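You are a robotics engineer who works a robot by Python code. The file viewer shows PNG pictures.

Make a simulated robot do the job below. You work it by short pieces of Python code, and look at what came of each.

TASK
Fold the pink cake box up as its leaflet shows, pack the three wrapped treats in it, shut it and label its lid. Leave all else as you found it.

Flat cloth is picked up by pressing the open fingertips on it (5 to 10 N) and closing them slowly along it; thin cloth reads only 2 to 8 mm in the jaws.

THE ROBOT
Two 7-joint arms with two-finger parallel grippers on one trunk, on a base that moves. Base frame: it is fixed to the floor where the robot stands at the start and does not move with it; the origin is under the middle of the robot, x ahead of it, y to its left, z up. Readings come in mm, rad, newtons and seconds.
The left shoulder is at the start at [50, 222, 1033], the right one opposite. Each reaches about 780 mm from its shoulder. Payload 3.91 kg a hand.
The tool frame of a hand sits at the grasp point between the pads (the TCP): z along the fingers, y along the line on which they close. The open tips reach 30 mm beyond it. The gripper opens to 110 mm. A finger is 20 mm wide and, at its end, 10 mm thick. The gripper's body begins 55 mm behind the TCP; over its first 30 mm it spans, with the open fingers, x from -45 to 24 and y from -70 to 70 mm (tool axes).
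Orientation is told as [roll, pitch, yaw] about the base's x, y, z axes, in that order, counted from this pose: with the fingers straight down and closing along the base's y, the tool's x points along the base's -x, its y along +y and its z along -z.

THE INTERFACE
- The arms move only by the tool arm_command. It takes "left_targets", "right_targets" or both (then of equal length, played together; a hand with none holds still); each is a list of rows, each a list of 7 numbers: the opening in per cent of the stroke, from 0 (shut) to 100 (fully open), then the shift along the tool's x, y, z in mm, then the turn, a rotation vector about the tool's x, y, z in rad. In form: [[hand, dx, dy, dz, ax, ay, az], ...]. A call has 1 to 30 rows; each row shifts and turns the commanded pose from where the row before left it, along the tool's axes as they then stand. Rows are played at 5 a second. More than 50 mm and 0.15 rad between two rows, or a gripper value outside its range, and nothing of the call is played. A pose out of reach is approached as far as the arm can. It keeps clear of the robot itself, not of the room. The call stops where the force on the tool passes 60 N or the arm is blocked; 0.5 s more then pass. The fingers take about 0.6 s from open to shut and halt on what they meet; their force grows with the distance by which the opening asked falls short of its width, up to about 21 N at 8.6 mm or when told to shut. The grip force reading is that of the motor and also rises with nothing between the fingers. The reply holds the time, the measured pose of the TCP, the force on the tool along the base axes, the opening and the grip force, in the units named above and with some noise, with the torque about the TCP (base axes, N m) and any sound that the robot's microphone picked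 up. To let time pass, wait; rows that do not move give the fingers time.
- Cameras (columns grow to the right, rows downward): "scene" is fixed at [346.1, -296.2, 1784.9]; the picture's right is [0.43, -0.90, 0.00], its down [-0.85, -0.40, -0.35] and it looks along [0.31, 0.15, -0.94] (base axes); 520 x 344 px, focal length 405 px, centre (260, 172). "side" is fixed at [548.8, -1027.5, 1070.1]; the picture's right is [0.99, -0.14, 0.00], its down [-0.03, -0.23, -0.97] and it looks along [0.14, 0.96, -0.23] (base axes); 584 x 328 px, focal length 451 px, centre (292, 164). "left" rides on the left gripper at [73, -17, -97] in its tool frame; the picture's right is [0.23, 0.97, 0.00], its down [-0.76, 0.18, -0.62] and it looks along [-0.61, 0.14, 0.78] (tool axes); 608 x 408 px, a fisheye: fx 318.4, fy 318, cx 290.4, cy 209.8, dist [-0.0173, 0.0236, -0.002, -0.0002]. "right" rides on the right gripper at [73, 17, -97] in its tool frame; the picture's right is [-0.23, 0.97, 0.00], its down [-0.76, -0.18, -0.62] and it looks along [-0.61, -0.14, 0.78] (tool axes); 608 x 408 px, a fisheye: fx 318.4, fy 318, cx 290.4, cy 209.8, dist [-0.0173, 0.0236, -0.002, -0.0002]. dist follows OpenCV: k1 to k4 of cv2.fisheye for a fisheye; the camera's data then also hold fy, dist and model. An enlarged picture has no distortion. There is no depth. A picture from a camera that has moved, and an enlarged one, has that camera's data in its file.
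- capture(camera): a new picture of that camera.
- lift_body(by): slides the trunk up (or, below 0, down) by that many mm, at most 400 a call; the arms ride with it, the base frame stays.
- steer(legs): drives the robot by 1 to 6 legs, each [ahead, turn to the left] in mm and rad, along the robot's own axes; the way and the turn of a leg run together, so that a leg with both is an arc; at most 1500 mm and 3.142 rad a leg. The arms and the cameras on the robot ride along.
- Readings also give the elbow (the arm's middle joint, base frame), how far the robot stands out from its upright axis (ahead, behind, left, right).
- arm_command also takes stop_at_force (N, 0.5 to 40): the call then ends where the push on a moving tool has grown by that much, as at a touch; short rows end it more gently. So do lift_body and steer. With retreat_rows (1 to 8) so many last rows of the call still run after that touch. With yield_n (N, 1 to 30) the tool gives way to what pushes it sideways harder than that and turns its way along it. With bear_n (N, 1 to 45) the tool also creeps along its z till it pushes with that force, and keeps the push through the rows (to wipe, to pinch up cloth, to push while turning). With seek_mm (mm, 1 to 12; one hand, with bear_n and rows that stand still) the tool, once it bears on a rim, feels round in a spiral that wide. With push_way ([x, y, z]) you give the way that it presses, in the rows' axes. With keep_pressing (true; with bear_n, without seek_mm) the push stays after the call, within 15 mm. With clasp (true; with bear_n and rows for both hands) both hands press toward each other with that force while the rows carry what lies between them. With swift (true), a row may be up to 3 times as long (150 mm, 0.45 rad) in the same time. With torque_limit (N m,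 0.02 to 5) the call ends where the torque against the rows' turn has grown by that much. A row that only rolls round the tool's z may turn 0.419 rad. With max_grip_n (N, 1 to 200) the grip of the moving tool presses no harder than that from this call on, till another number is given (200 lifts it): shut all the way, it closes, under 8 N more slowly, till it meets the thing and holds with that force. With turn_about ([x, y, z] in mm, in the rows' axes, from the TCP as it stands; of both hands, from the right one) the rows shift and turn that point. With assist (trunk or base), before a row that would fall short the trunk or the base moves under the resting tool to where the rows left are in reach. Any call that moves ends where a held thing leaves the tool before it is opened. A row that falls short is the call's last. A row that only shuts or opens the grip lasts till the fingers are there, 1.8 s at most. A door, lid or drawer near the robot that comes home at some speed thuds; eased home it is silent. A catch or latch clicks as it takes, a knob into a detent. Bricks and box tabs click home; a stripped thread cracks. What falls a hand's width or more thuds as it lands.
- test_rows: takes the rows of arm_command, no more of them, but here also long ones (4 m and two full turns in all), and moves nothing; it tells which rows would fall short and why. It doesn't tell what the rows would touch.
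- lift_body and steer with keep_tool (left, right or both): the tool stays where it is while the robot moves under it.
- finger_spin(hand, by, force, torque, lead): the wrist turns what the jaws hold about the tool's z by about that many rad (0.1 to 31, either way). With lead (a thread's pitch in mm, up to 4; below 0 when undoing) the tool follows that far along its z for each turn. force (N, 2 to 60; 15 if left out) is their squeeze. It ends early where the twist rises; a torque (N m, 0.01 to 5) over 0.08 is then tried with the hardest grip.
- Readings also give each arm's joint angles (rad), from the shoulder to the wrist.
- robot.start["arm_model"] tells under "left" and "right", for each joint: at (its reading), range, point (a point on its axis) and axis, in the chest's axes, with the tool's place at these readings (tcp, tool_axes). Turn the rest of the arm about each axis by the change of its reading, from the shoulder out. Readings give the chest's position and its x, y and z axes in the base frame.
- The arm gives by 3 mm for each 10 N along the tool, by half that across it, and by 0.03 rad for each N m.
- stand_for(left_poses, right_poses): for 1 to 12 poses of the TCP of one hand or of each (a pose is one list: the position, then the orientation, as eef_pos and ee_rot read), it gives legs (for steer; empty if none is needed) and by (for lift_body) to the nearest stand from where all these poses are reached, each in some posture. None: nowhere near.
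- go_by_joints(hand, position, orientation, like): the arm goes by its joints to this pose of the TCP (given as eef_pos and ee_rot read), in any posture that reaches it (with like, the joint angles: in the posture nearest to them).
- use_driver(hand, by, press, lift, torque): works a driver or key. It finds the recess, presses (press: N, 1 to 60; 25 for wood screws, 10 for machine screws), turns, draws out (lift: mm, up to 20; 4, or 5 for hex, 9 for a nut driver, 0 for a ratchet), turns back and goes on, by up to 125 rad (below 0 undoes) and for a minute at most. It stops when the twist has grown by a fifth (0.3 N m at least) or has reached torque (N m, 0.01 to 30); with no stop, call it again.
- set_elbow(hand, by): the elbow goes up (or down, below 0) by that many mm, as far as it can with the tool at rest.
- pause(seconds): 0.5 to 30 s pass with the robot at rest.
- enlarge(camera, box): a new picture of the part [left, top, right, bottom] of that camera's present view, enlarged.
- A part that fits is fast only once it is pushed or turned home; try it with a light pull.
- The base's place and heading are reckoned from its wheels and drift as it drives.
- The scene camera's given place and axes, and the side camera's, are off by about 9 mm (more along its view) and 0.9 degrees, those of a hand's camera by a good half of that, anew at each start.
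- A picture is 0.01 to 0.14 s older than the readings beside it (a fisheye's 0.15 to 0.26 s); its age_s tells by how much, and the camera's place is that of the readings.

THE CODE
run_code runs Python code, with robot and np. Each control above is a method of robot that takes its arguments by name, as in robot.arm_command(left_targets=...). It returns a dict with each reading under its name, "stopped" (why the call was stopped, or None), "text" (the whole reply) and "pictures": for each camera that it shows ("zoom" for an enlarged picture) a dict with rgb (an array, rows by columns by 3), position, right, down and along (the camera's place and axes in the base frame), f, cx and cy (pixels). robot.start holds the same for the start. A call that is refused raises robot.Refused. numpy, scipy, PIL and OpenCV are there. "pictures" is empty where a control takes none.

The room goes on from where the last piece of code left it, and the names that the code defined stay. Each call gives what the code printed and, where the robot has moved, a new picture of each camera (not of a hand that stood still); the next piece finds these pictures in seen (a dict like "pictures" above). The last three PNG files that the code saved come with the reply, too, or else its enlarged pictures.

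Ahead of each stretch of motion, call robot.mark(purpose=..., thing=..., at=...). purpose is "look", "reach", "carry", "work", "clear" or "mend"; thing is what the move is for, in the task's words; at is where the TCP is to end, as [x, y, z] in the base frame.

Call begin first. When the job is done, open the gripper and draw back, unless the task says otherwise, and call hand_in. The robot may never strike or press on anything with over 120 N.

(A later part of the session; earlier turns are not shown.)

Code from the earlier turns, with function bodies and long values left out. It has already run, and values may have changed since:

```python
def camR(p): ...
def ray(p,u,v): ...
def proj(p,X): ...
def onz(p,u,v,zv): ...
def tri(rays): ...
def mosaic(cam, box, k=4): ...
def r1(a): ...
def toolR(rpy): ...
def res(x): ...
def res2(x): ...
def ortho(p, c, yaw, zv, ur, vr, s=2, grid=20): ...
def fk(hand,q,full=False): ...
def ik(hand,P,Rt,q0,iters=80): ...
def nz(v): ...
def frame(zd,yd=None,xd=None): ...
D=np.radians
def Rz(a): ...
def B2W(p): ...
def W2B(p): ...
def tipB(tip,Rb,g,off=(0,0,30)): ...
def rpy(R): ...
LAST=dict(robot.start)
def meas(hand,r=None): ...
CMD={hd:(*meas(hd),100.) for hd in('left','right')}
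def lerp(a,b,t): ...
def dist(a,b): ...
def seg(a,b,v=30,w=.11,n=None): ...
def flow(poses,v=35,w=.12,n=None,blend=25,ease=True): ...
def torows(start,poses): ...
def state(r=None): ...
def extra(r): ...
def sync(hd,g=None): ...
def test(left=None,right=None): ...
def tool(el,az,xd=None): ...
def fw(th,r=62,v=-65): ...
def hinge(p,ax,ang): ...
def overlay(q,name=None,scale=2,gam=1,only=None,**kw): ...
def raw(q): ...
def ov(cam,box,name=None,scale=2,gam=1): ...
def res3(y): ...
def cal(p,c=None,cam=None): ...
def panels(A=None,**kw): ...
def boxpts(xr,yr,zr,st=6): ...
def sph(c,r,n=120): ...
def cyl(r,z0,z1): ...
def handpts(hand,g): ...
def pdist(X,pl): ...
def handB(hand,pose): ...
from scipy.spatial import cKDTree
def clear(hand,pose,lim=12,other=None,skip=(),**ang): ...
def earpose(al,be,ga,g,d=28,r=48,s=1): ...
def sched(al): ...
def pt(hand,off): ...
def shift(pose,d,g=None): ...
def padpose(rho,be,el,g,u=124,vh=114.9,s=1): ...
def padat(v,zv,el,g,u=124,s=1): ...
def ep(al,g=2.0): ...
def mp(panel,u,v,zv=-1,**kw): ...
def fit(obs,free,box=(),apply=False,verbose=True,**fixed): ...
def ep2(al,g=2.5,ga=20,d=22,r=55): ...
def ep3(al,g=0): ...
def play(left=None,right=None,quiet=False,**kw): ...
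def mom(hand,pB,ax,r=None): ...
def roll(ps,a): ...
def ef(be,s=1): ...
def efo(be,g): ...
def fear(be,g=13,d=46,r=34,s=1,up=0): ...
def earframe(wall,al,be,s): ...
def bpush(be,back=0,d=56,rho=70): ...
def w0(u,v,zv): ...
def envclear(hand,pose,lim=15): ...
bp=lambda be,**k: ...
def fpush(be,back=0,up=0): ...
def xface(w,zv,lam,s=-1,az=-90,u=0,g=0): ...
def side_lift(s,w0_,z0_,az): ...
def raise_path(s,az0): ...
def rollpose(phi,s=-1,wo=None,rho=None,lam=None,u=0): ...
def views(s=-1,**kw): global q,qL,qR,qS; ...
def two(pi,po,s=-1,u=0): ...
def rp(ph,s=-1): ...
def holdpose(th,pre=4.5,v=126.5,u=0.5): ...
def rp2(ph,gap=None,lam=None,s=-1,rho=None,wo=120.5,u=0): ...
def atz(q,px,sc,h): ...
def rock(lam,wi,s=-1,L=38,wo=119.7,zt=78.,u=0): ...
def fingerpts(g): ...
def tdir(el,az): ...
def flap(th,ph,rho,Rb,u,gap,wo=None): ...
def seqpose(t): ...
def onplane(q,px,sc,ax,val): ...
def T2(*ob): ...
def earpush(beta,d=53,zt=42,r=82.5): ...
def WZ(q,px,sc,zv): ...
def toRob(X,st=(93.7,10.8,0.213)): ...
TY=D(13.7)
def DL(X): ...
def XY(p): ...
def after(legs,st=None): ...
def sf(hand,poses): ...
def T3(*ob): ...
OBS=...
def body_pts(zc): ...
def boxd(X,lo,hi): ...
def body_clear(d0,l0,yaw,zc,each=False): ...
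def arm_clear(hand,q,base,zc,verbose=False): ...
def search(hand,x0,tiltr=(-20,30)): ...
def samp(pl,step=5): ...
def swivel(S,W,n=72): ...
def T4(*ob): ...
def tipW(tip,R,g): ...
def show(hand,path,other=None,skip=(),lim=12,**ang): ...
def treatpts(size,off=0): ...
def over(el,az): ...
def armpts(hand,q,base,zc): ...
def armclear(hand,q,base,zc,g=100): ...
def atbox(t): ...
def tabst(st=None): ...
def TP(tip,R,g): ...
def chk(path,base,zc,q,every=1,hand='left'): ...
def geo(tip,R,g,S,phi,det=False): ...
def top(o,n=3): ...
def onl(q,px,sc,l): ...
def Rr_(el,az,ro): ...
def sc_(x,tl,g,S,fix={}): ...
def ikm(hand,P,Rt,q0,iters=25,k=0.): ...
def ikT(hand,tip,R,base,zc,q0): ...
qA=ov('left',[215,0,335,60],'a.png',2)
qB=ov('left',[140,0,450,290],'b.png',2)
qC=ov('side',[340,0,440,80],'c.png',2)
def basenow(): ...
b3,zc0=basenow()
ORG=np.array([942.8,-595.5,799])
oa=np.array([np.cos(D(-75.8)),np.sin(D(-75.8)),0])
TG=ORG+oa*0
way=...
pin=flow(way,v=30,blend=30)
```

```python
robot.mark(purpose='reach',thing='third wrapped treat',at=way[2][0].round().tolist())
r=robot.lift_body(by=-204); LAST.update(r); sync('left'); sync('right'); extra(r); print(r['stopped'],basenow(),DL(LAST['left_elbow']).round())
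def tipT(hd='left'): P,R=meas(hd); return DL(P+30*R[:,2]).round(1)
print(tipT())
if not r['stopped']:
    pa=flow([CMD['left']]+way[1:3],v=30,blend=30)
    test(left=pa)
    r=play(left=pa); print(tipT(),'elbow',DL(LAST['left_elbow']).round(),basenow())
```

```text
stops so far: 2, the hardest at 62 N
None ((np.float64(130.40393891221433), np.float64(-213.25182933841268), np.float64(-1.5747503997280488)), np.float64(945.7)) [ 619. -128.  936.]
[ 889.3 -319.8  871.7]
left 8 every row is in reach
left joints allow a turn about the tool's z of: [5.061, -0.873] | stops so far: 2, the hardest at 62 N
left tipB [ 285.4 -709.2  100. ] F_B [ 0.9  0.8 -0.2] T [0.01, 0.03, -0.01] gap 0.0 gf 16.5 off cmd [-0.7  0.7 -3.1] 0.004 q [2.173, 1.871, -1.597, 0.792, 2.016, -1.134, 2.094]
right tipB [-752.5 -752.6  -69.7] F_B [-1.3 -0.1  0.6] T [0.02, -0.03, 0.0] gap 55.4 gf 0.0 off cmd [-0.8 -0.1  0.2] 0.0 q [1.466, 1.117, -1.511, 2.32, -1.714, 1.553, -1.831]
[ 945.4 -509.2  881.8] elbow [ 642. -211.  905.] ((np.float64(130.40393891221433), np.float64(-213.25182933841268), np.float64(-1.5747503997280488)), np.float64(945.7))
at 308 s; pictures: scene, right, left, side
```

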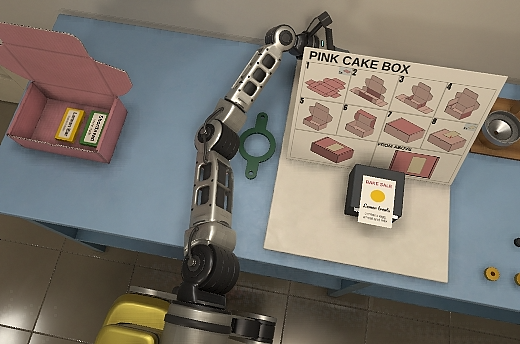

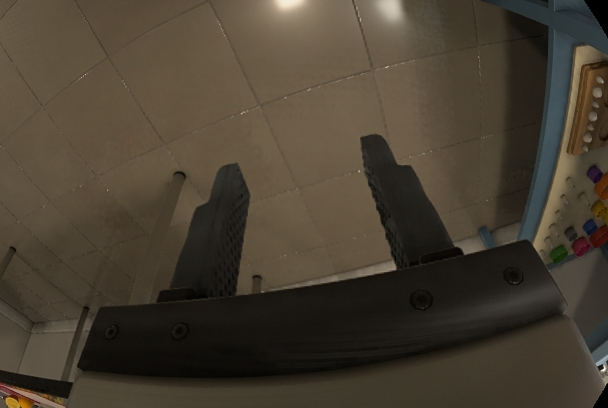

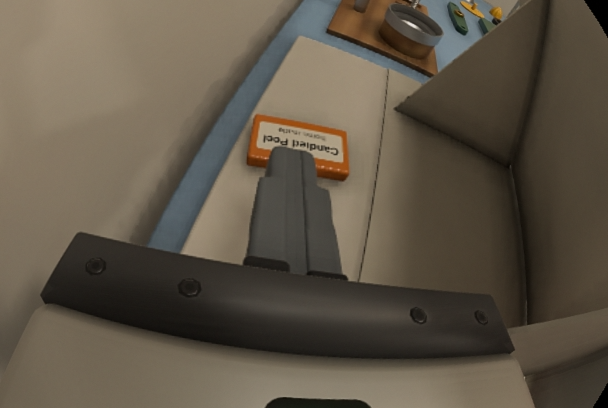

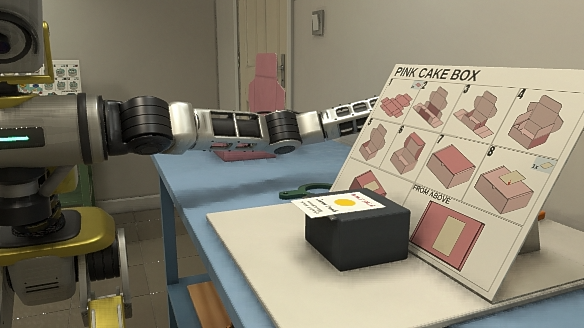

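```python
qA2=ov('left',[235,95,365,200],'a.png',2); qS3=ov('scene',[190,5,350,170],'b.png',2)
```

```text
at 308 s; pictures: a.png, b.png
```

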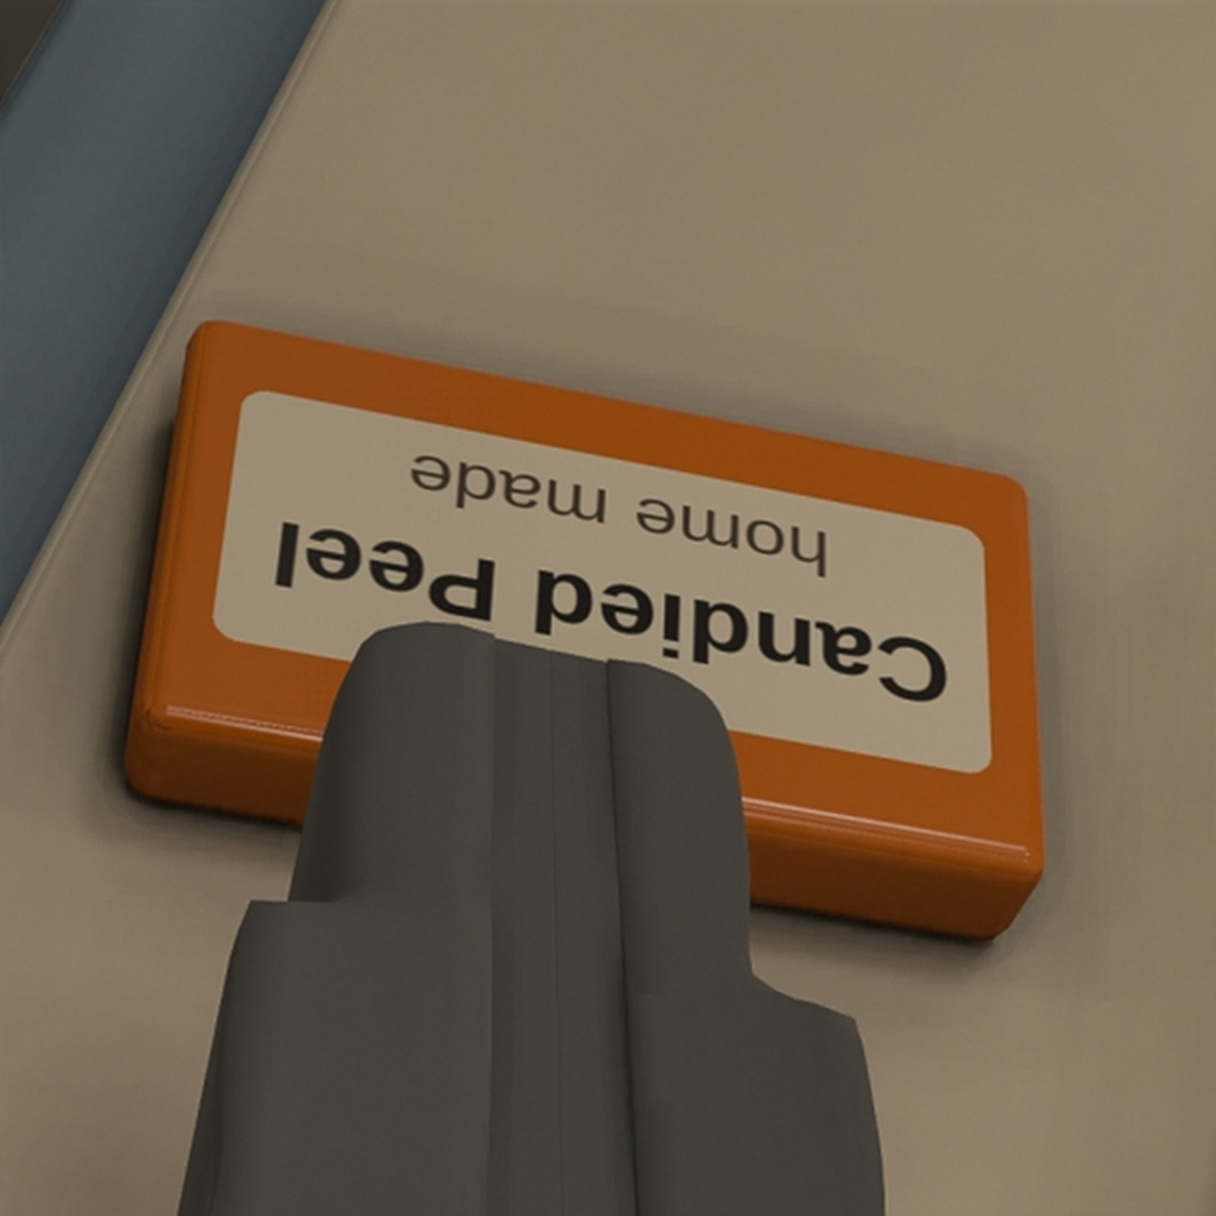

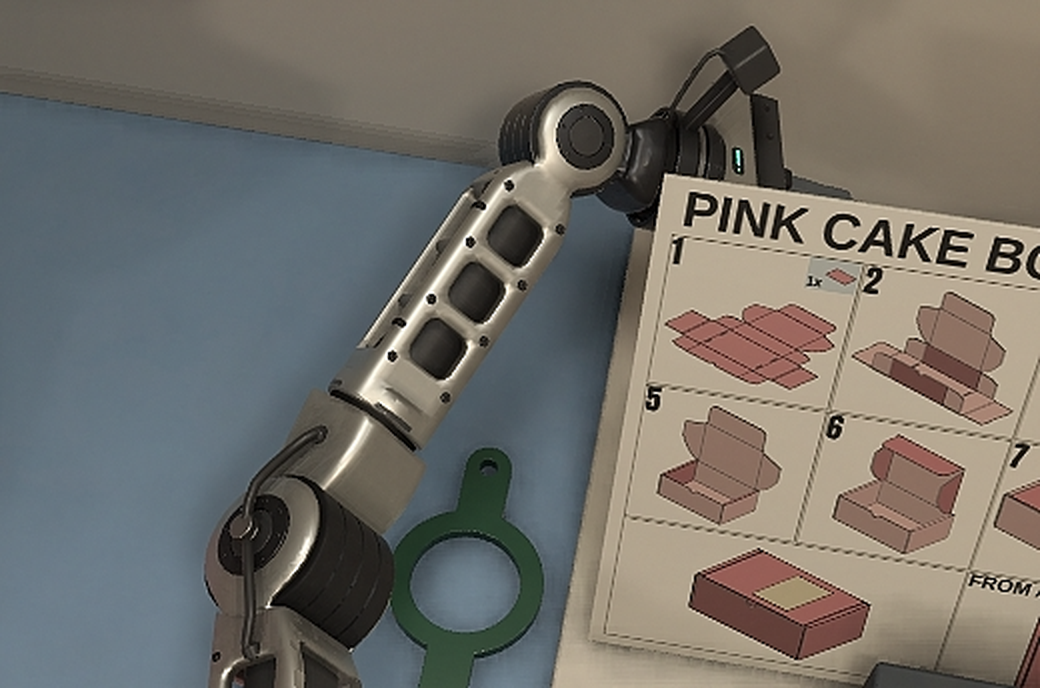

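```python
for a,b in [((368,243),(243,387)),((844,299),(984,531)),((839,494),(992,777)),((366,443),(211,637)),((675,421),(672,649))]:
    print(T3((qA,a,2),(qA2,b,2)))
for zt in (804,806,808):
    C4=np.array([DL(WZ(qA2,px,2,zt)) for px in [(192,316),(1027,478),(1045,882),(136,717)]])
    print(zt,C4[:,:2].round(1).tolist(),'len',np.linalg.norm(C4[3]-C4[2]).round(1),'w',np.linalg.norm(C4[0]-C4[3]).round(1),'ang',np.degrees(np.arctan2(*(C4[3]-C4[2])[1::-1])).round(1),'c',C4.mean(0).round(1))
print('bottom',[DL(WZ(qA2,px,2,792)).round(1).tolist() for px in [(122,792),(998,944)]])
TG=ORG-7*oa; TG[2]=802
sync('left')
wb=[CMD['left'],TP((948,-568,868),over(20,-79),62),TP((944,-586,838),over(22,-79),92),TP(TG,over(25,-78),92)]
pb=flow(wb,v=14,blend=30)
q,w=chk(pb,b3,945.7,np.array(LAST['left_joint angles'])); test(left=pb)
```

```text
(array([ 981.5, -600.9,  807.6]), array([0.1, 0.1]))
(array([ 911.1, -620.5,  804.5]), array([0.2, 0.2]))
(array([ 904.5, -590.4,  805.5]), array([0.3, 0.3]))
(array([ 973.8, -569. ,  811.9]), array([0.1, 0.1]))
(array([ 934.1, -607.7,  785.8]), array([1.8, 1.8]))
804 [[989.3, -610.4], [908.4, -630.2], [897.2, -582.7], [977.9, -564.2]] len 82.8 w 47.6 ang 12.9 c [ 943.2 -596.9  804. ]
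806 [[988.8, -608.4], [908.8, -628.0], [897.7, -581.0], [977.6, -562.7]] len 82.0 w 47.1 ang 12.9 c [ 943.2 -595.   806. ]
808 [[988.3, -606.5], [909.2, -625.8], [898.2, -579.3], [977.2, -561.2]] len 81.1 w 46.6 ang 12.9 c [ 943.2 -593.2  808. ]
bottom [[978.3, -564.7, 792.0], [897.4, -583.7, 792.0]]
[ 946. -515.  880.] 7 [ 2.19  1.86 -1.63  0.79  2.04 -1.12  2.09] 0.0 0.7 elb [ 644. -212.  906.] wr [ 906. -316.  966.] 556 {'body/leaf': 29, 'body/wall': 32, 'fore/board': 59}
[ 946. -528.  877.] 20 [ 2.21  1.84 -1.69  0.77  2.07 -1.08  2.07] 0.0 0.72 elb [ 645. -218.  907.] wr [ 907. -328.  960.] 558 {'body/leaf': 27, 'body/wall': 32, 'fore/leaf': 54}
[ 947. -540.  875.] 33 [ 2.24  1.82 -1.76  0.75  2.12 -1.05  2.05] 0.0 0.71 elb [ 646. -225.  909.] wr [ 907. -339.  955.] 560 {'body/leaf': 25, 'body/wall': 31, 'fore/leaf': 47}
[ 947. -553.  871.] 46 [ 2.27  1.8  -1.84  0.73  2.18 -1.02  2.02] 0.0 0.69 elb [ 647. -232.  911.] wr [ 908. -351.  949.] 562 {'body/leaf': 24, 'body/wall': 31, 'fore/leaf': 39}
[ 947. -564.  866.] 60 [ 2.3   1.77 -1.92  0.71  2.25 -0.98  1.99] 0.0 0.61 elb [ 648. -239.  913.] wr [ 908. -361.  942.] 563 {'body/leaf': 22, 'body/wall': 31, 'fore/leaf': 33}
[ 947. -573.  858.] 72 [ 2.32  1.75 -2.    0.69  2.3  -0.95  1.97] 0.0 0.56 elb [ 649. -244.  915.] wr [ 907. -371.  935.] 565 {'body/leaf': 17, 'fore/leaf': 26, 'f-/wall': 31}
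[ 945. -580.  847.] 83 [ 2.33  1.74 -2.08  0.68  2.36 -0.93  1.95] 0.0 0.48 elb [ 649. -248.  916.] wr [ 906. -379.  927.] 565 {'body/leaf': 15, 'fore/leaf': 21, 'f-/wall': 26}
[ 944. -585.  835.] 92 [ 2.34  1.73 -2.16  0.68  2.41 -0.9   1.93] 0.0 0.41 elb [ 649. -250.  916.] wr [ 905. -385.  918.] 566 {'body/leaf': 15, 'fore/leaf': 19, 'f-/wall': 23}
[ 943. -587.  822.] 92 [ 2.34  1.73 -2.21  0.69  2.44 -0.87  1.93] 0.0 0.35 elb [ 649. -251.  915.] wr [ 903. -389.  909.] 565 {'body/leaf': 15, 'fore/leaf': 18, 'f-/wall': 24}
[ 942. -588.  809.] 92 [ 2.34  1.73 -2.27  0.69  2.47 -0.85  1.92] 0.0 0.3 elb [ 649. -251.  914.] wr [ 901. -392.  900.] 564 {'body/board': 15, 'body/leaf': 16, 'fore/leaf': 17}
[ 941. -589.  802.] 92 [ 2.35  1.73 -2.3   0.7   2.49 -0.84  1.91] 0.0 0.27 elb [ 649. -251.  913.] wr [ 900. -394.  895.] 564 {'body/board': 10, 'body/leaf': 17, 'fore/leaf': 17}
left 11 every row is in reach
at 308 s; pictures: scene, side
```

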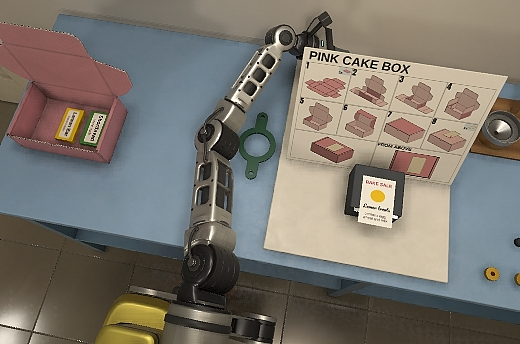

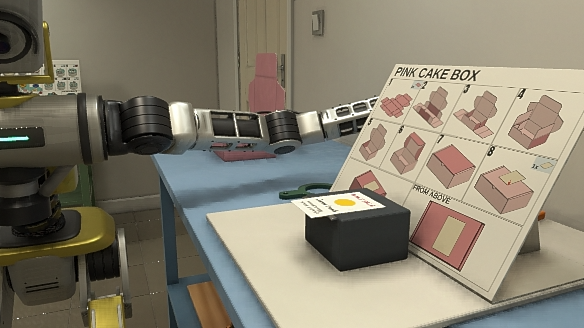

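```python
TG=ORG-7*oa+[0.3,0,0]; TG[2]=803
wb[-1]=TP(TG,over(25,-77.5),92); pb=flow(wb,v=14,blend=30)
robot.mark(purpose='reach',thing='third wrapped treat',at=pb[-1][0].round().tolist())
r=play(left=pb,stop_at_force=4); print(tipT(),'elbow',DL(LAST['left_elbow']).round(),basenow())
qA3=ov('left',[130,60,460,300],'a.png',1.5); qS3=ov('scene',[190,5,350,170],'b.png',2)
```

```text
left joints allow a turn about the tool's z of: [5.061, -1.047] | stops so far: 2, the hardest at 62 N
left tipB [ 283.2 -790.6   22.2] F_B [ 0.   0.5 -0.4] T [0.05, -0.01, 0.01] gap 101.8 gf 0.1 off cmd [ 1.9 -1.8  0.8] 0.006 q [2.299, 1.731, -2.257, 0.709, 2.501, -0.822, 1.92]
right tipB [-752.4 -752.6  -69.8] F_B [ 0.3 -0.6  0.8] T [-0.01, -0.01, 0.02] gap 55.4 gf 0.0 off cmd [-0.8 -0.1  0.1] 0.0 q [1.466, 1.117, -1.511, 2.32, -1.714, 1.553, -1.831]
[ 943.2 -590.6  804. ] elbow [ 649. -250.  916.] ((np.float64(130.40393891221433), np.float64(-213.25182933841268), np.float64(-1.5747503997280488)), np.float64(945.7))
at 313 s; pictures: scene, left, side, a.png, b.png
```

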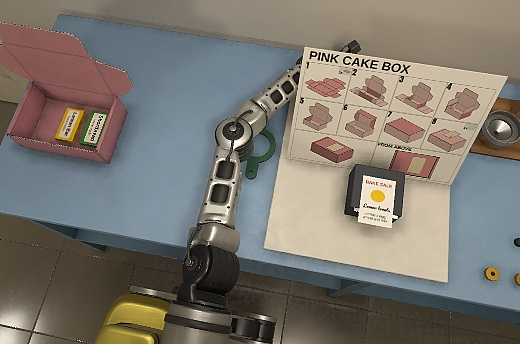

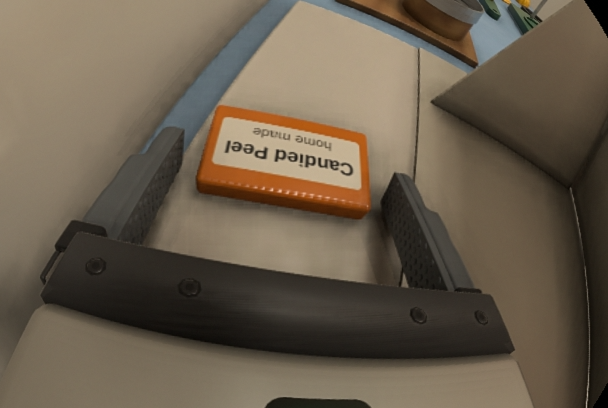

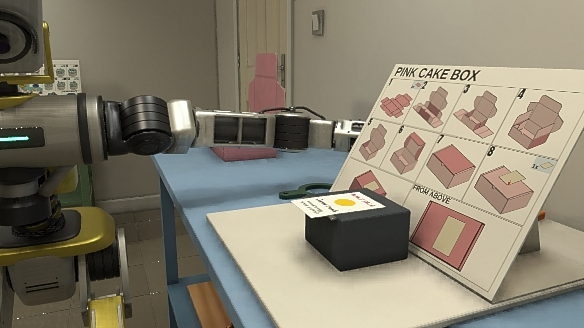

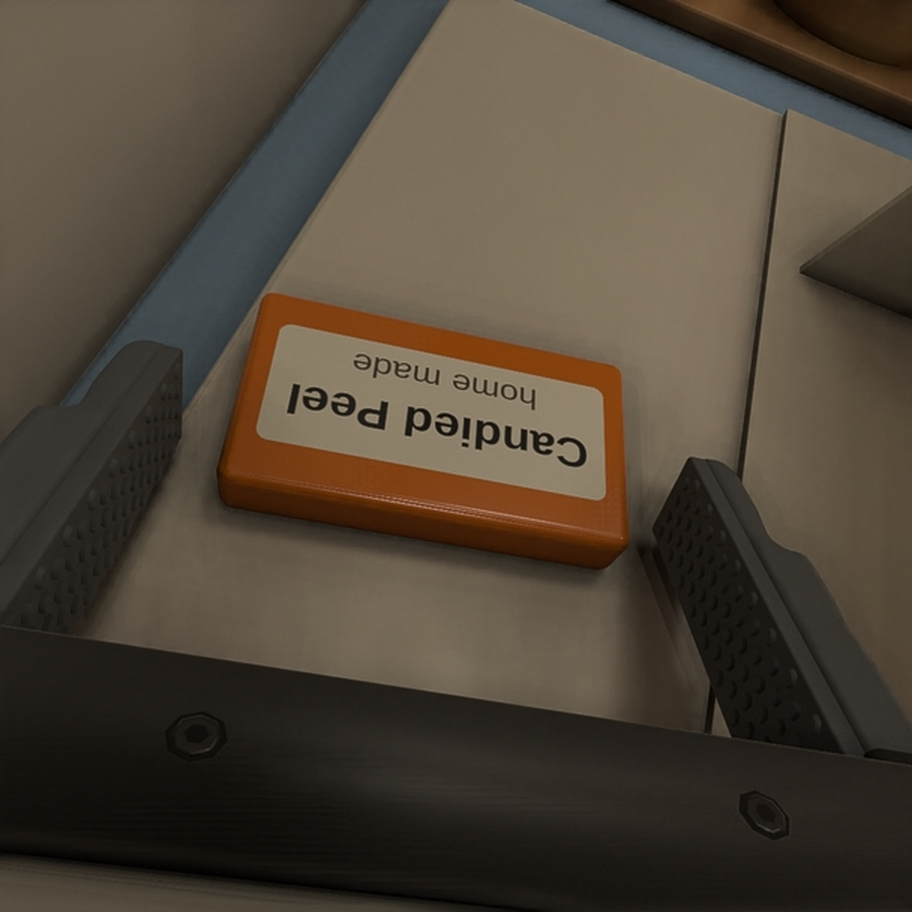

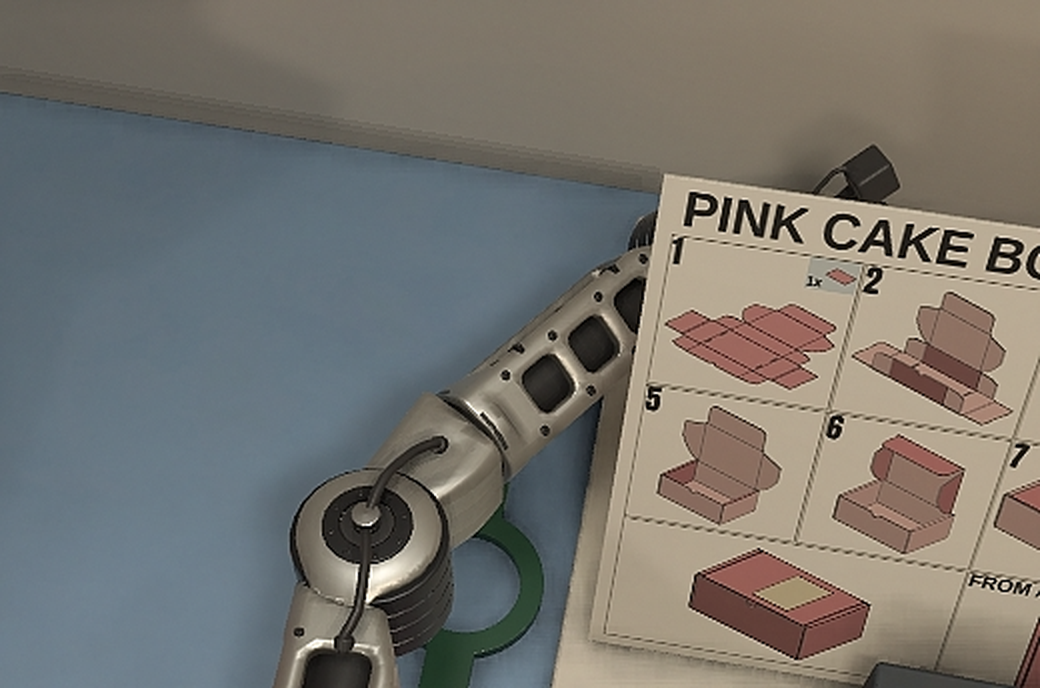

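```python
print([DL(WZ(qA3,px,1.5,792)).round(1).tolist() for px in [(222,505),(606,572)]],[DL(WZ(qA3,px,1.5,795)).round(1).tolist() for px in [(182,437),(653,530)]])
sync('left'); g0=CMD['left']
dv=XY(oa*4+[0,0,-1.5])
g1=(g0[0]+dv,g0[1],84.); g2=(g1[0],g1[1],0.)
robot.mark(purpose='reach',thing='third wrapped treat',at=g1[0].round().tolist())
r=play(left=[g1,g2],max_grip_n=18,stop_at_force=6); print(tipT())
if not r['stopped'] and 75<LAST['left_finger_gap']<88:
    upo=(g2[0]+XY([1,6,22]),g2[1],0.)
    robot.mark(purpose='carry',thing='third wrapped treat',at=upo[0].round().tolist())
    r=play(left=flow([g2,upo],v=12)); print(tipT(),'elbow',DL(LAST['left_elbow']).round())
qA4=ov('left',[130,60,460,300],'a.png',1.5)
```

```text
[[976.2, -564.4, 792.0], [897.1, -582.8, 792.0]] [[989.0, -573.8, 795.0], [889.9, -595.6, 795.0]]
left joints allow a turn about the tool's z of: [5.061, -1.047] | stops so far: 2, the hardest at 62 N
left tipB [ 283.7 -794.8   19.9] F_B [0.8 1.1 0.3] T [-0.04, -0.01, 0.03] gap 84.1 gf 13.5 off cmd [-0.5 -0.4 -0.7] 0.002 q [2.316, 1.705, -2.32, 0.677, 2.56, -0.82, 1.897]
right tipB [-752.4 -752.5  -69.7] F_B [0.4 0.7 0.2] T [0.01, -0.01, 0.0] gap 55.4 gf 0.0 off cmd [-0.8 -0.   0.2] 0.0 q [1.466, 1.117, -1.511, 2.318, -1.714, 1.553, -1.831]
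[ 943.7 -594.8  801.7]
left joints allow a turn about the tool's z of: [5.061, -1.047] | stops so far: 2, the hardest at 62 N
left tipB [ 284.8 -787.8   43.3] F_B [ 0.   0.1 -0.8] T [0.01, 0.0, 0.02] gap 84.0 gf 16.6 off cmd [-0.4  0.6  0.8] 0.005 q [2.257, 1.724, -2.129, 0.705, 2.395, -0.864, 1.988]
right tipB [-752.4 -752.5  -69.7] F_B [-0.3 -0.7 -0.3] T [-0.04, -0.01, 0.01] gap 55.4 gf 0.0 off cmd [-0.8 -0.   0.2] 0.0 q [1.466, 1.117, -1.511, 2.318, -1.714, 1.553, -1.831]
[ 944.8 -587.8  825.1] elbow [ 649. -251.  917.]
at 315 s; pictures: scene, left, side, a.png
```

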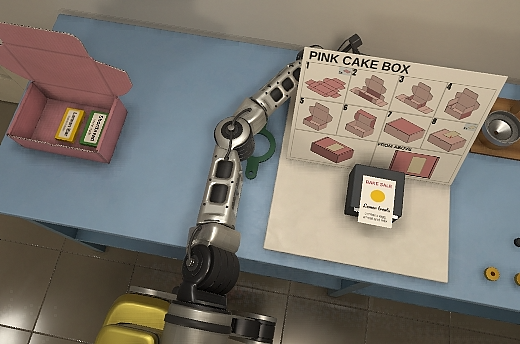

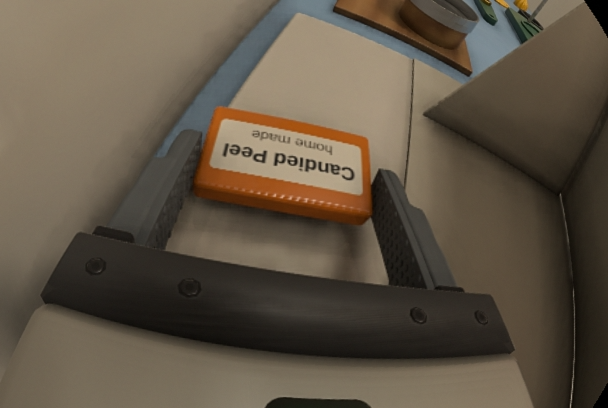

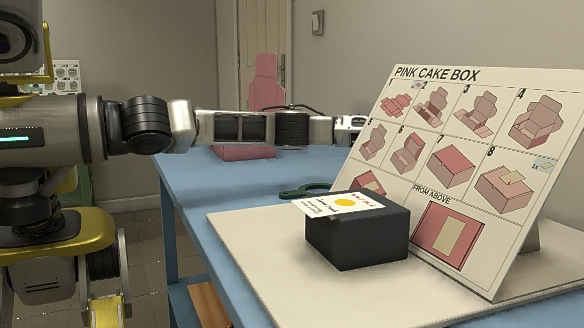

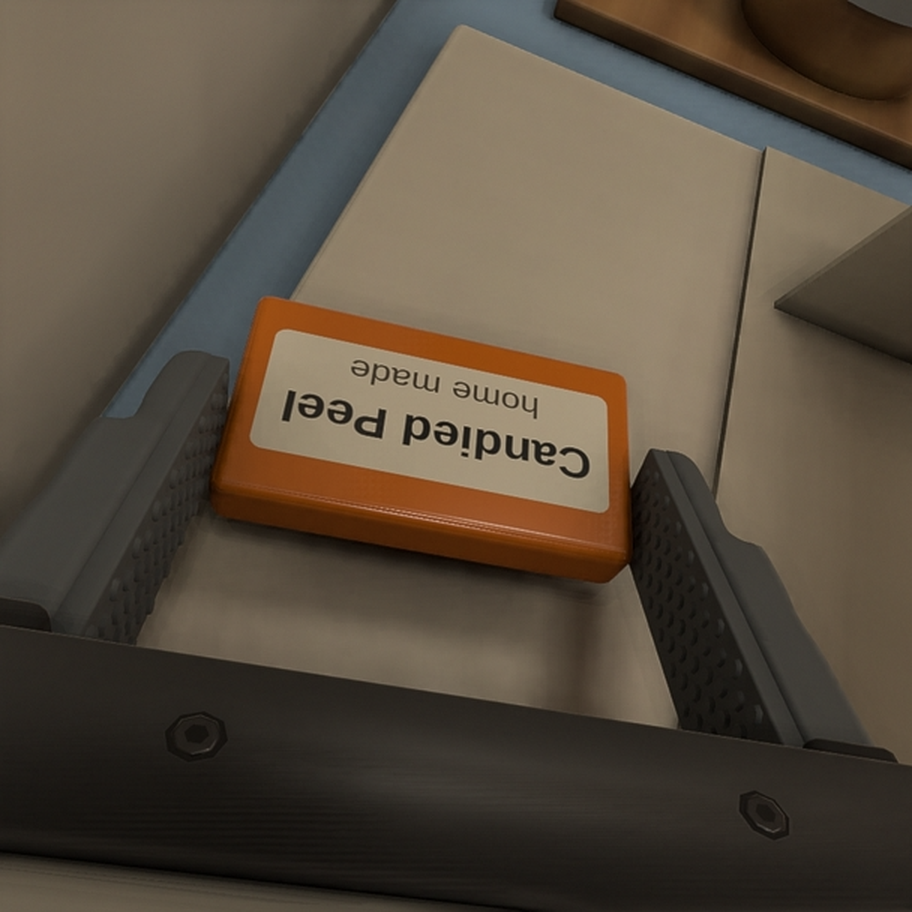

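```python
sync('left')
wo=[CMD['left'],TP((949,-568,868),over(20,-79),0),TP((949,-510,886),over(23,-79),0),TP((940,-425,884),over(32,-81),0),TP((905,-300,872),over(52,-88),0)]
po=flow(wo,v=28,blend=30)
q,w=chk([(p[0],p[1],77) for p in po],b3,945.7,np.array(LAST['left_joint angles'])); test(left=po)
print('--')
wr=[TP((905,-300,1076),over(52,-88),0),TP((790,-240,1040),over(72,-120),0),TP((670,-290,1000),tool(90,25),0),TP((585,-420,985),tool(90,0),0)]
pr=flow(wr,v=45,w=.13,blend=60)
q,w=chk([(p[0],p[1],77) for p in pr],b3,1149.7,q,2)
legs=[[-182,.25],[0,1.323]]
for t in np.linspace(0,1,4): s_=tabst(after([[-182*t,.25*t]])); print(np.round(s_,2),body_clear(*s_,1150))
print(np.round(tabst(after(legs)),3))
```

```text
[ 946. -582.  837.] 77 [ 2.26  1.73 -2.08  0.69  2.37 -0.9   1.98] 0.0 0.49 elb [ 650. -249.  919.] wr [ 904. -385.  925.] 565 {'body/leaf': 16, 'fore/leaf': 18, 'f-/wall': 29}
[ 948. -570.  861.] 77 [ 2.27  1.75 -1.96  0.69  2.31 -0.96  1.97] 0.0 0.55 elb [ 649. -243.  917.] wr [ 908. -368.  938.] 565 {'body/leaf': 20, 'f-/wall': 27, 'fore/leaf': 28}
[ 949. -548.  874.] 77 [ 2.23  1.79 -1.8   0.71  2.18 -1.03  2.02] 0.0 0.68 elb [ 648. -232.  914.] wr [ 910. -347.  953.] 563 {'f-/wall': 26, 'body/leaf': 27, 'body/wall': 29}
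[ 949. -523.  882.] 77 [ 2.18  1.83 -1.66  0.74  2.08 -1.11  2.06] 0.0 0.7 elb [ 646. -220.  912.] wr [ 910. -324.  965.] 561 {'f-/wall': 26, 'body/wall': 29, 'body/leaf': 31}
[ 948. -498.  885.] 77 [ 2.13  1.86 -1.53  0.75  2.   -1.19  2.08] 0.0 0.71 elb [ 644. -209.  912.] wr [ 910. -301.  976.] 559 {'f-/wall': 27, 'body/wall': 30, 'body/leaf': 42}
[ 945. -471.  885.] 77 [ 2.07  1.88 -1.43  0.75  1.93 -1.27  2.09] 0.0 0.68 elb [ 642. -200.  913.] wr [ 911. -279.  985.] 559 {'f-/wall': 29, 'body/wall': 31, 'f+/leaf': 44}
[ 942. -445.  884.] 77 [ 2.02  1.91 -1.33  0.75  1.88 -1.36  2.08] 0.0 0.65 elb [ 641. -192.  916.] wr [ 911. -257.  994.] 560 {'f-/wall': 31, 'body/wall': 32, 'f+/leaf': 48}
[ 938. -419.  883.] 77 [ 1.95  1.93 -1.24  0.74  1.83 -1.44  2.07] 0.0 0.57 elb [ 639. -183.  920.] wr [ 910. -236. 1003.] 561 {'body/wall': 35, 'f-/wall': 35, 'f+/leaf': 55}
[ 931. -393.  881.] 77 [ 1.88  1.95 -1.16  0.73  1.79 -1.53  2.05] 0.0 0.48 elb [ 637. -175.  926.] wr [ 908. -219. 1014.] 561 {'body/wall': 40, 'f-/wall': 41, 'f+/leaf': 65}
[ 923. -366.  878.] 77 [ 1.8   1.97 -1.09  0.72  1.76 -1.6   2.02] 0.0 0.4 elb [ 635. -167.  932.] wr [ 906. -202. 1024.] 562 {'body/wall': 45, 'f-/wall': 48, 'neck/wall': 73}
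[ 916. -340.  876.] 77 [ 1.73  1.99 -1.03  0.71  1.73 -1.68  1.99] 0.0 0.33 elb [ 632. -160.  939.] wr [ 904. -187. 1033.] 563 {'body/wall': 50, 'f-/wall': 55, 'neck/wall': 77}
[ 909. -313.  873.] 77 [ 1.66  2.01 -0.99  0.69  1.71 -1.74  1.95] 0.0 0.27 elb [ 629. -153.  947.] wr [ 902. -172. 1041.] 565 {'body/wall': 56, 'f-/wall': 62, 'fore/wall': 81}
[ 905. -300.  872.] 77 [ 1.63  2.03 -0.97  0.68  1.69 -1.77  1.92] 0.0 0.24 elb [ 628. -149.  951.] wr [ 900. -165. 1045.] 565 {'body/wall': 58, 'f-/wall': 65, 'fore/wall': 83}
left 13 every row is in reach
--
[ 894. -294. 1072.] 77 [ 1.65  2.06 -1.01  0.75  1.7  -1.8   1.9 ] 0.0 0.21 elb [ 624. -141. 1151.] wr [ 894. -165. 1250.] 560 {'body/wall': 67, 'f+/leaf': 73, 'f-/wall': 76}
[ 848. -271. 1058.] 77 [ 1.69  2.18 -1.1   0.99  1.7  -1.89  1.81] 0.0 0.11 elb [ 608. -110. 1141.] wr [ 868. -169. 1252.] 534 {'body/wall': 98, 'f-/leaf': 98, 'f+/leaf': 101}
[ 804. -248. 1044.] 77 [ 1.7   2.29 -1.17  1.24  1.7  -1.97  1.72] 0.0 0.04 elb [ 589.  -83. 1134.] wr [ 836. -178. 1250.] 501 {'f-/leaf': 90, 'body/leaf': 128, 'body/wall': 135}
[ 759. -252. 1030.] 77 [ 1.73  2.39 -1.24  1.54  1.69 -1.98  1.67] 0.0 0.03 elb [ 571.  -62. 1125.] wr [ 788. -210. 1244.] 449 {'f-/leaf': 77, 'body/leaf': 101, 'neck/leaf': 139}
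[ 714. -271. 1015.] 77 [ 1.75  2.45 -1.29  1.84  1.66 -1.96  1.65] 0.0 0.05 elb [ 559.  -51. 1117.] wr [ 731. -251. 1233.] 388 {'f-/leaf': 75, 'body/leaf': 90, 'neck/leaf': 132}
[ 670. -296. 1001.] 77 [ 1.74  2.45 -1.34  2.1   1.63 -1.94  1.66] 0.0 0.07 elb [ 558.  -51. 1117.] wr [ 670. -296. 1221.] 326 {'f-/leaf': 88, 'body/leaf': 108, 'neck/leaf': 146}
[ 621. -365.  991.] 77 [ 1.75  2.27 -1.4   2.23  1.67 -1.88  1.73] 0.0 0.13 elb [ 595.  -92. 1122.] wr [ 621. -365. 1211.] 293 {'f-/leaf': 131, 'body/leaf': 151, 'f+/leaf': 153}
[ 585. -420.  985.] 77 [ 1.74  2.06 -1.46  2.26  1.68 -1.82  1.79] 0.0 0.19 elb [ 625. -144. 1131.] wr [ 585. -420. 1205.] 285 {'f-/leaf': 136, 'f+/leaf': 167, 'body/leaf': 182}
[ 129.93 -210.56   -1.57] 79.51132277679005
[ 127.54 -149.96   -1.49] 81.2207705564742
[120.12 -89.77  -1.41] 87.735350407455
[107.71 -30.4   -1.32] 100.7355188160984
[107.712 -30.4    -0.   ]
at 315 s; pictures: scene, side
```

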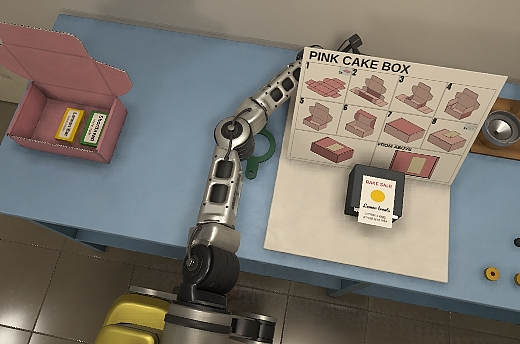

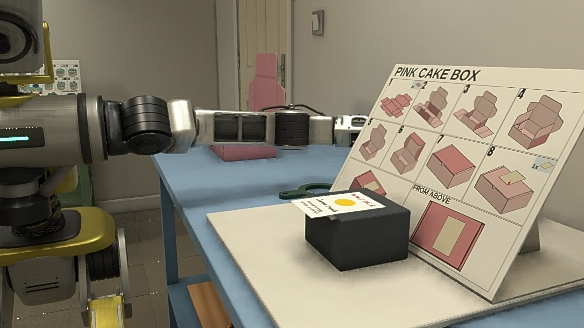

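```python
robot.mark(purpose='carry',thing='third wrapped treat',at=po[-1][0].round().tolist())
r=play(left=po); print(tipT(),'elbow',DL(LAST['left_elbow']).round())
if not r['stopped'] and LAST['left_finger_gap']>80:
    r=robot.lift_body(by=195); LAST.update(r); sync('left'); sync('right'); extra(r); print(r['stopped'],basenow(),tipT())
    wr=[CMD['left'],TP((800,-280,1020),over(68,-112),0),TP((690,-330,975),over(85,-150),0),TP((585,-430,950),tool(90,0),0)]
    pr=flow(wr,v=42,w=.13,blend=50)
    q,w=chk([(p[0],p[1],77) for p in pr],*basenow(),np.array(LAST['left_joint angles']),2)
    if w>30 and not r['stopped']:
        robot.mark(purpose='carry',thing='third wrapped treat',at=pr[-1][0].round().tolist())
        r=play(left=pr); print(tipT(),'elbow',DL(LAST['left_elbow']).round())
```

```text
left joints allow a turn about the tool's z of: [4.887, -1.047] | stops so far: 2, the hardest at 62 N
left tipB [ 243.4 -496.4   89. ] F_B [ 0.6  0.1 -0.9] T [0.04, 0.0, -0.01] gap 84.0 gf 16.7 off cmd [-1.8  3.6 -1.2] 0.007 q [1.644, 2.042, -0.977, 0.716, 1.688, -1.772, 1.934]
right tipB [-752.4 -752.6  -69.7] F_B [ 0.3 -0.1  0.3] T [-0.01, 0.0, -0.02] gap 55.4 gf 0.2 off cmd [-0.8 -0.1  0.2] 0.0 q [1.471, 1.117, -1.508, 2.32, -1.707, 1.559, -1.831]
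[ 903.4 -296.4  870.8] elbow [ 628. -147.  946.]
stops so far: 2, the hardest at 62 N
None ((np.float64(132.12904351360353), np.float64(-213.77529291333056), np.float64(-1.5747503997280488)), np.float64(1139.4)) [ 903.8 -298.  1064.5]
[ 891. -296. 1059.] 77 [ 1.71  2.08 -1.03  0.81  1.68 -1.8   1.94] 0.0 0.21 elb [ 623. -136. 1132.] wr [ 891. -166. 1237.] 554 {'f+/leaf': 67, 'body/wall': 71, 'f-/wall': 79}
[ 839. -287. 1037.] 77 [ 1.77  2.2  -1.17  1.11  1.69 -1.87  1.9 ] 0.0 0.13 elb [ 606. -107. 1116.] wr [ 859. -186. 1231.] 519 {'f-/leaf': 81, 'f+/leaf': 85, 'body/wall': 108}
[ 791. -285. 1016.] 77 [ 1.79  2.29 -1.26  1.37  1.7  -1.92  1.85] 0.0 0.09 elb [ 591.  -86. 1107.] wr [ 822. -214. 1222.] 478 {'f-/leaf': 56, 'body/leaf': 81, 'f+/leaf': 106}
[ 752. -301. 1000.] 77 [ 1.8   2.33 -1.33  1.61  1.68 -1.91  1.8 ] 0.0 0.1 elb [ 583.  -78. 1101.] wr [ 782. -255. 1213.] 435 {'f-/leaf': 28, 'body/leaf': 54, 'neck/leaf': 90}
[ 714. -319.  985.] 77 [ 1.79  2.35 -1.39  1.83  1.66 -1.9   1.75] 0.0 0.11 elb [ 581.  -75. 1100.] wr [ 738. -295. 1202.] 390 {'f-/leaf': 32, 'body/leaf': 47, 'neck/leaf': 89}
[ 672. -347.  971.] 77 [ 1.79  2.31 -1.45  2.03  1.63 -1.87  1.73] 0.0 0.14 elb [ 588.  -83. 1102.] wr [ 686. -340. 1190.] 344 {'f-/leaf': 65, 'body/leaf': 84, 'neck/leaf': 110}
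[ 622. -394.  959.] 77 [ 1.79  2.19 -1.53  2.19  1.62 -1.81  1.77] 0.0 0.2 elb [ 609. -113. 1107.] wr [ 629. -392. 1179.] 305 {'f-/leaf': 114, 'f+/leaf': 129, 'body/leaf': 131}
[ 585. -430.  950.] 77 [ 1.78  2.05 -1.59  2.26  1.61 -1.76  1.8 ] 0.0 0.25 elb [ 628. -150. 1115.] wr [ 585. -430. 1170.] 286 {'f-/leaf': 101, 'f+/leaf': 149, 'body/leaf': 165}
at 321 s; pictures: scene, right, left, side
```

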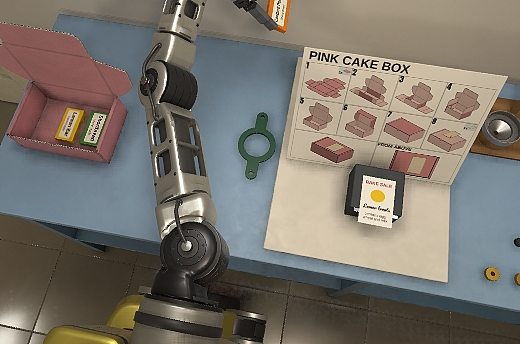

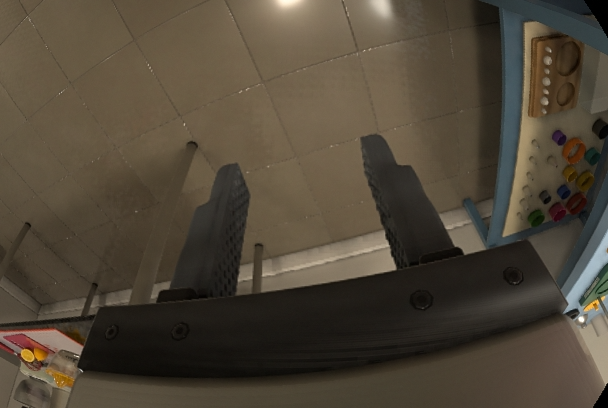

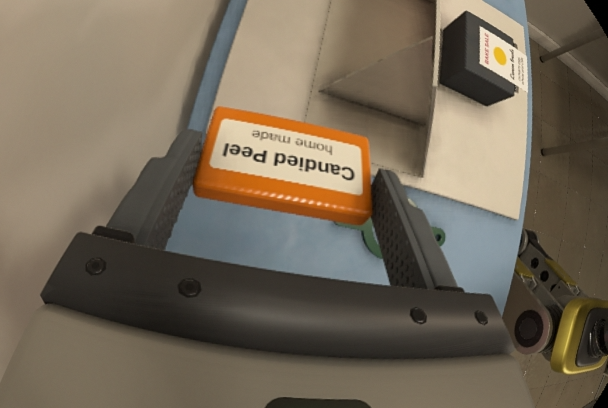

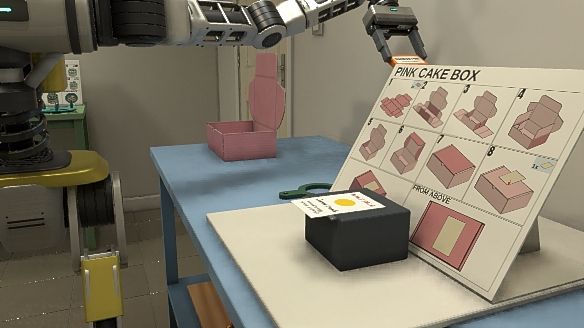

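```python
wr=[CMD['left'],TP((795,-265,1020),over(68,-112),0),TP((680,-315,975),over(85,-150),0),TP((585,-430,955),tool(90,0),0)]
pr=flow(wr,v=42,w=.13,blend=50)
q,w=chk([(p[0],p[1],77) for p in pr],*basenow(),np.array(LAST['left_joint angles']),3); print(w)
if w>35:
    robot.mark(purpose='carry',thing='third wrapped treat',at=XY([560,300,985]).round().tolist())
    r=play(left=pr); print(tipT(),'elbow',DL(LAST['left_elbow']).round())
    if not r['stopped'] and LAST['left_finger_gap']>80:
        r=robot.steer(legs=[[-182,.25],[0,float(-tabst()[2]-.25)]]); LAST.update(r); sync('left'); sync('right'); extra(r)
        print(r['stopped'],basenow(),tipT(),tipT('right')); state()
```

```text
[ 890. -294. 1059.] 77 [ 1.71  2.08 -1.03  0.81  1.68 -1.8   1.93] 0.0 0.21 elb [ 623. -135. 1132.] wr [ 890. -165. 1237.] 554 {'f+/leaf': 69, 'body/wall': 72, 'f-/wall': 79}
[ 809. -270. 1026.] 77 [ 1.78  2.29 -1.21  1.26  1.7  -1.92  1.86] 0.0 0.09 elb [ 592.  -87. 1109.] wr [ 837. -185. 1227.] 497 {'f-/leaf': 80, 'f+/leaf': 111, 'body/leaf': 113}
[ 745. -286. 1000.] 77 [ 1.81  2.38 -1.32  1.64  1.69 -1.93  1.78] 0.0 0.08 elb [ 574.  -68. 1097.] wr [ 775. -240. 1213.] 428 {'f-/leaf': 44, 'body/leaf': 66, 'neck/leaf': 104}
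[ 685. -314.  977.] 77 [ 1.8   2.39 -1.41  1.98  1.64 -1.91  1.73] 0.0 0.1 elb [ 572.  -65. 1096.] wr [ 703. -302. 1196.] 356 {'f-/leaf': 55, 'body/leaf': 71, 'neck/leaf': 110}
[ 619. -389.  962.] 77 [ 1.8   2.2  -1.52  2.2   1.63 -1.83  1.77] 0.0 0.17 elb [ 606. -109. 1103.] wr [ 625. -387. 1182.] 300 {'f-/leaf': 118, 'f+/leaf': 135, 'body/leaf': 136}
[ 585. -430.  955.] 77 [ 1.79  2.04 -1.58  2.26  1.62 -1.78  1.8 ] 0.0 0.22 elb [ 629. -151. 1113.] wr [ 585. -430. 1175.] 286 {'f-/leaf': 105, 'f+/leaf': 152, 'body/leaf': 167}
44
left joints allow a turn about the tool's z of: [4.712, -1.222] | stops so far: 2, the hardest at 62 N
left tipB [ -76.6 -628.9  175.9] F_B [ 1.1 -1.1  0.3] T [0.01, 0.0, -0.01] gap 84.0 gf 16.1 off cmd [-1.6  0.9  2.7] 0.009 q [1.545, 2.047, -1.405, 2.26, 1.67, -1.677, 1.787]
right tipB [-751.7 -752.9  125.5] F_B [-0.4  0.2  0.6] T [-0.01, 0.0, 0.0] gap 55.4 gf 0.1 off cmd [-0.  -0.1  0.5] 0.002 q [1.459, 1.117, -1.503, 2.318, -1.714, 1.557, -1.831]
[ 583.4 -428.9  957.7] elbow [ 627. -147. 1146.]
stops so far: 2, the hardest at 62 N
None ((np.float64(108.37993381609772), np.float64(-27.037750387528195), np.float64(-0.007229225415877227)), np.float64(1141.4)) [327.  425.  957.9] [ 446.6 -251.3  907.4]
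left tipB [-333.   225.   176.1] F_B [ 0.1 -0.5  0.4] T [0.01, 0.02, -0.03] gap 84.0 gf 16.8 off cmd [0. 0. 0.] 0.0 q [1.541, 2.047, -1.403, 2.258, 1.67, -1.676, 1.787]
right tipB [-213.4 -451.3  125.6] F_B [ 0.  -0.2  0.1] T [-0.04, 0.01, 0.0] gap 55.4 gf 0.0 off cmd [0. 0. 0.] 0.0 q [1.457, 1.115, -1.501, 2.316, -1.716, 1.557, -1.833]
at 330 s; pictures: scene, right, left, side
```

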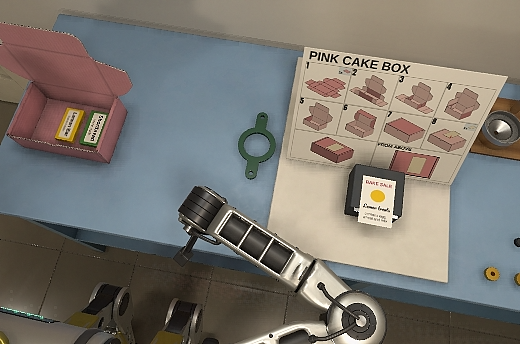

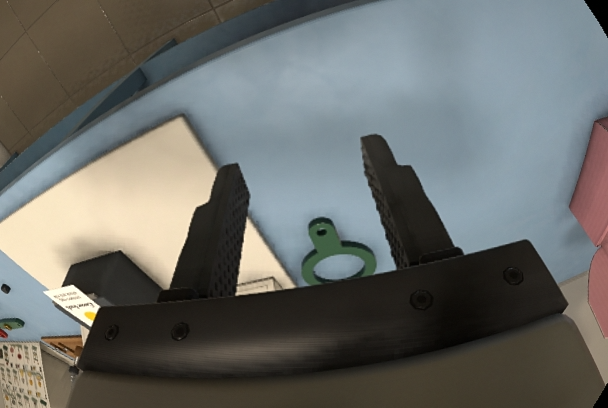

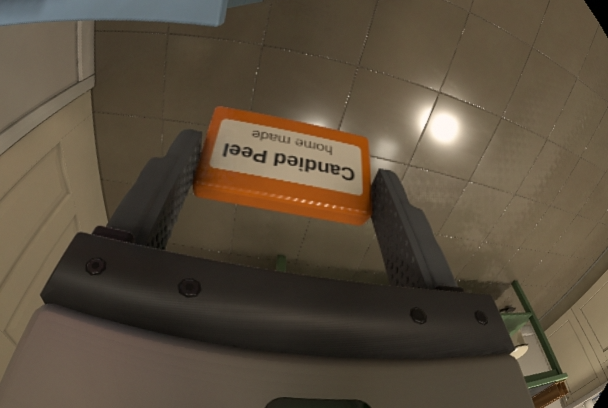

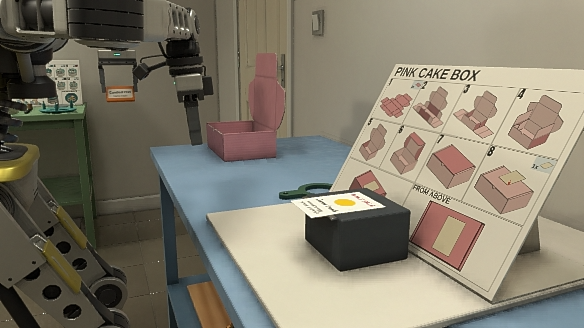

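```python
qR=ov('right',[120,80,400,300],'a.png',2); qS=ov('scene',[0,20,140,175],None,2); overlay(qS,'b.png',2); qS4=ov('scene',[235,100,335,270],'c.png',2)
```

```text
at 330 s; pictures: a.png, b.png, c.png
```

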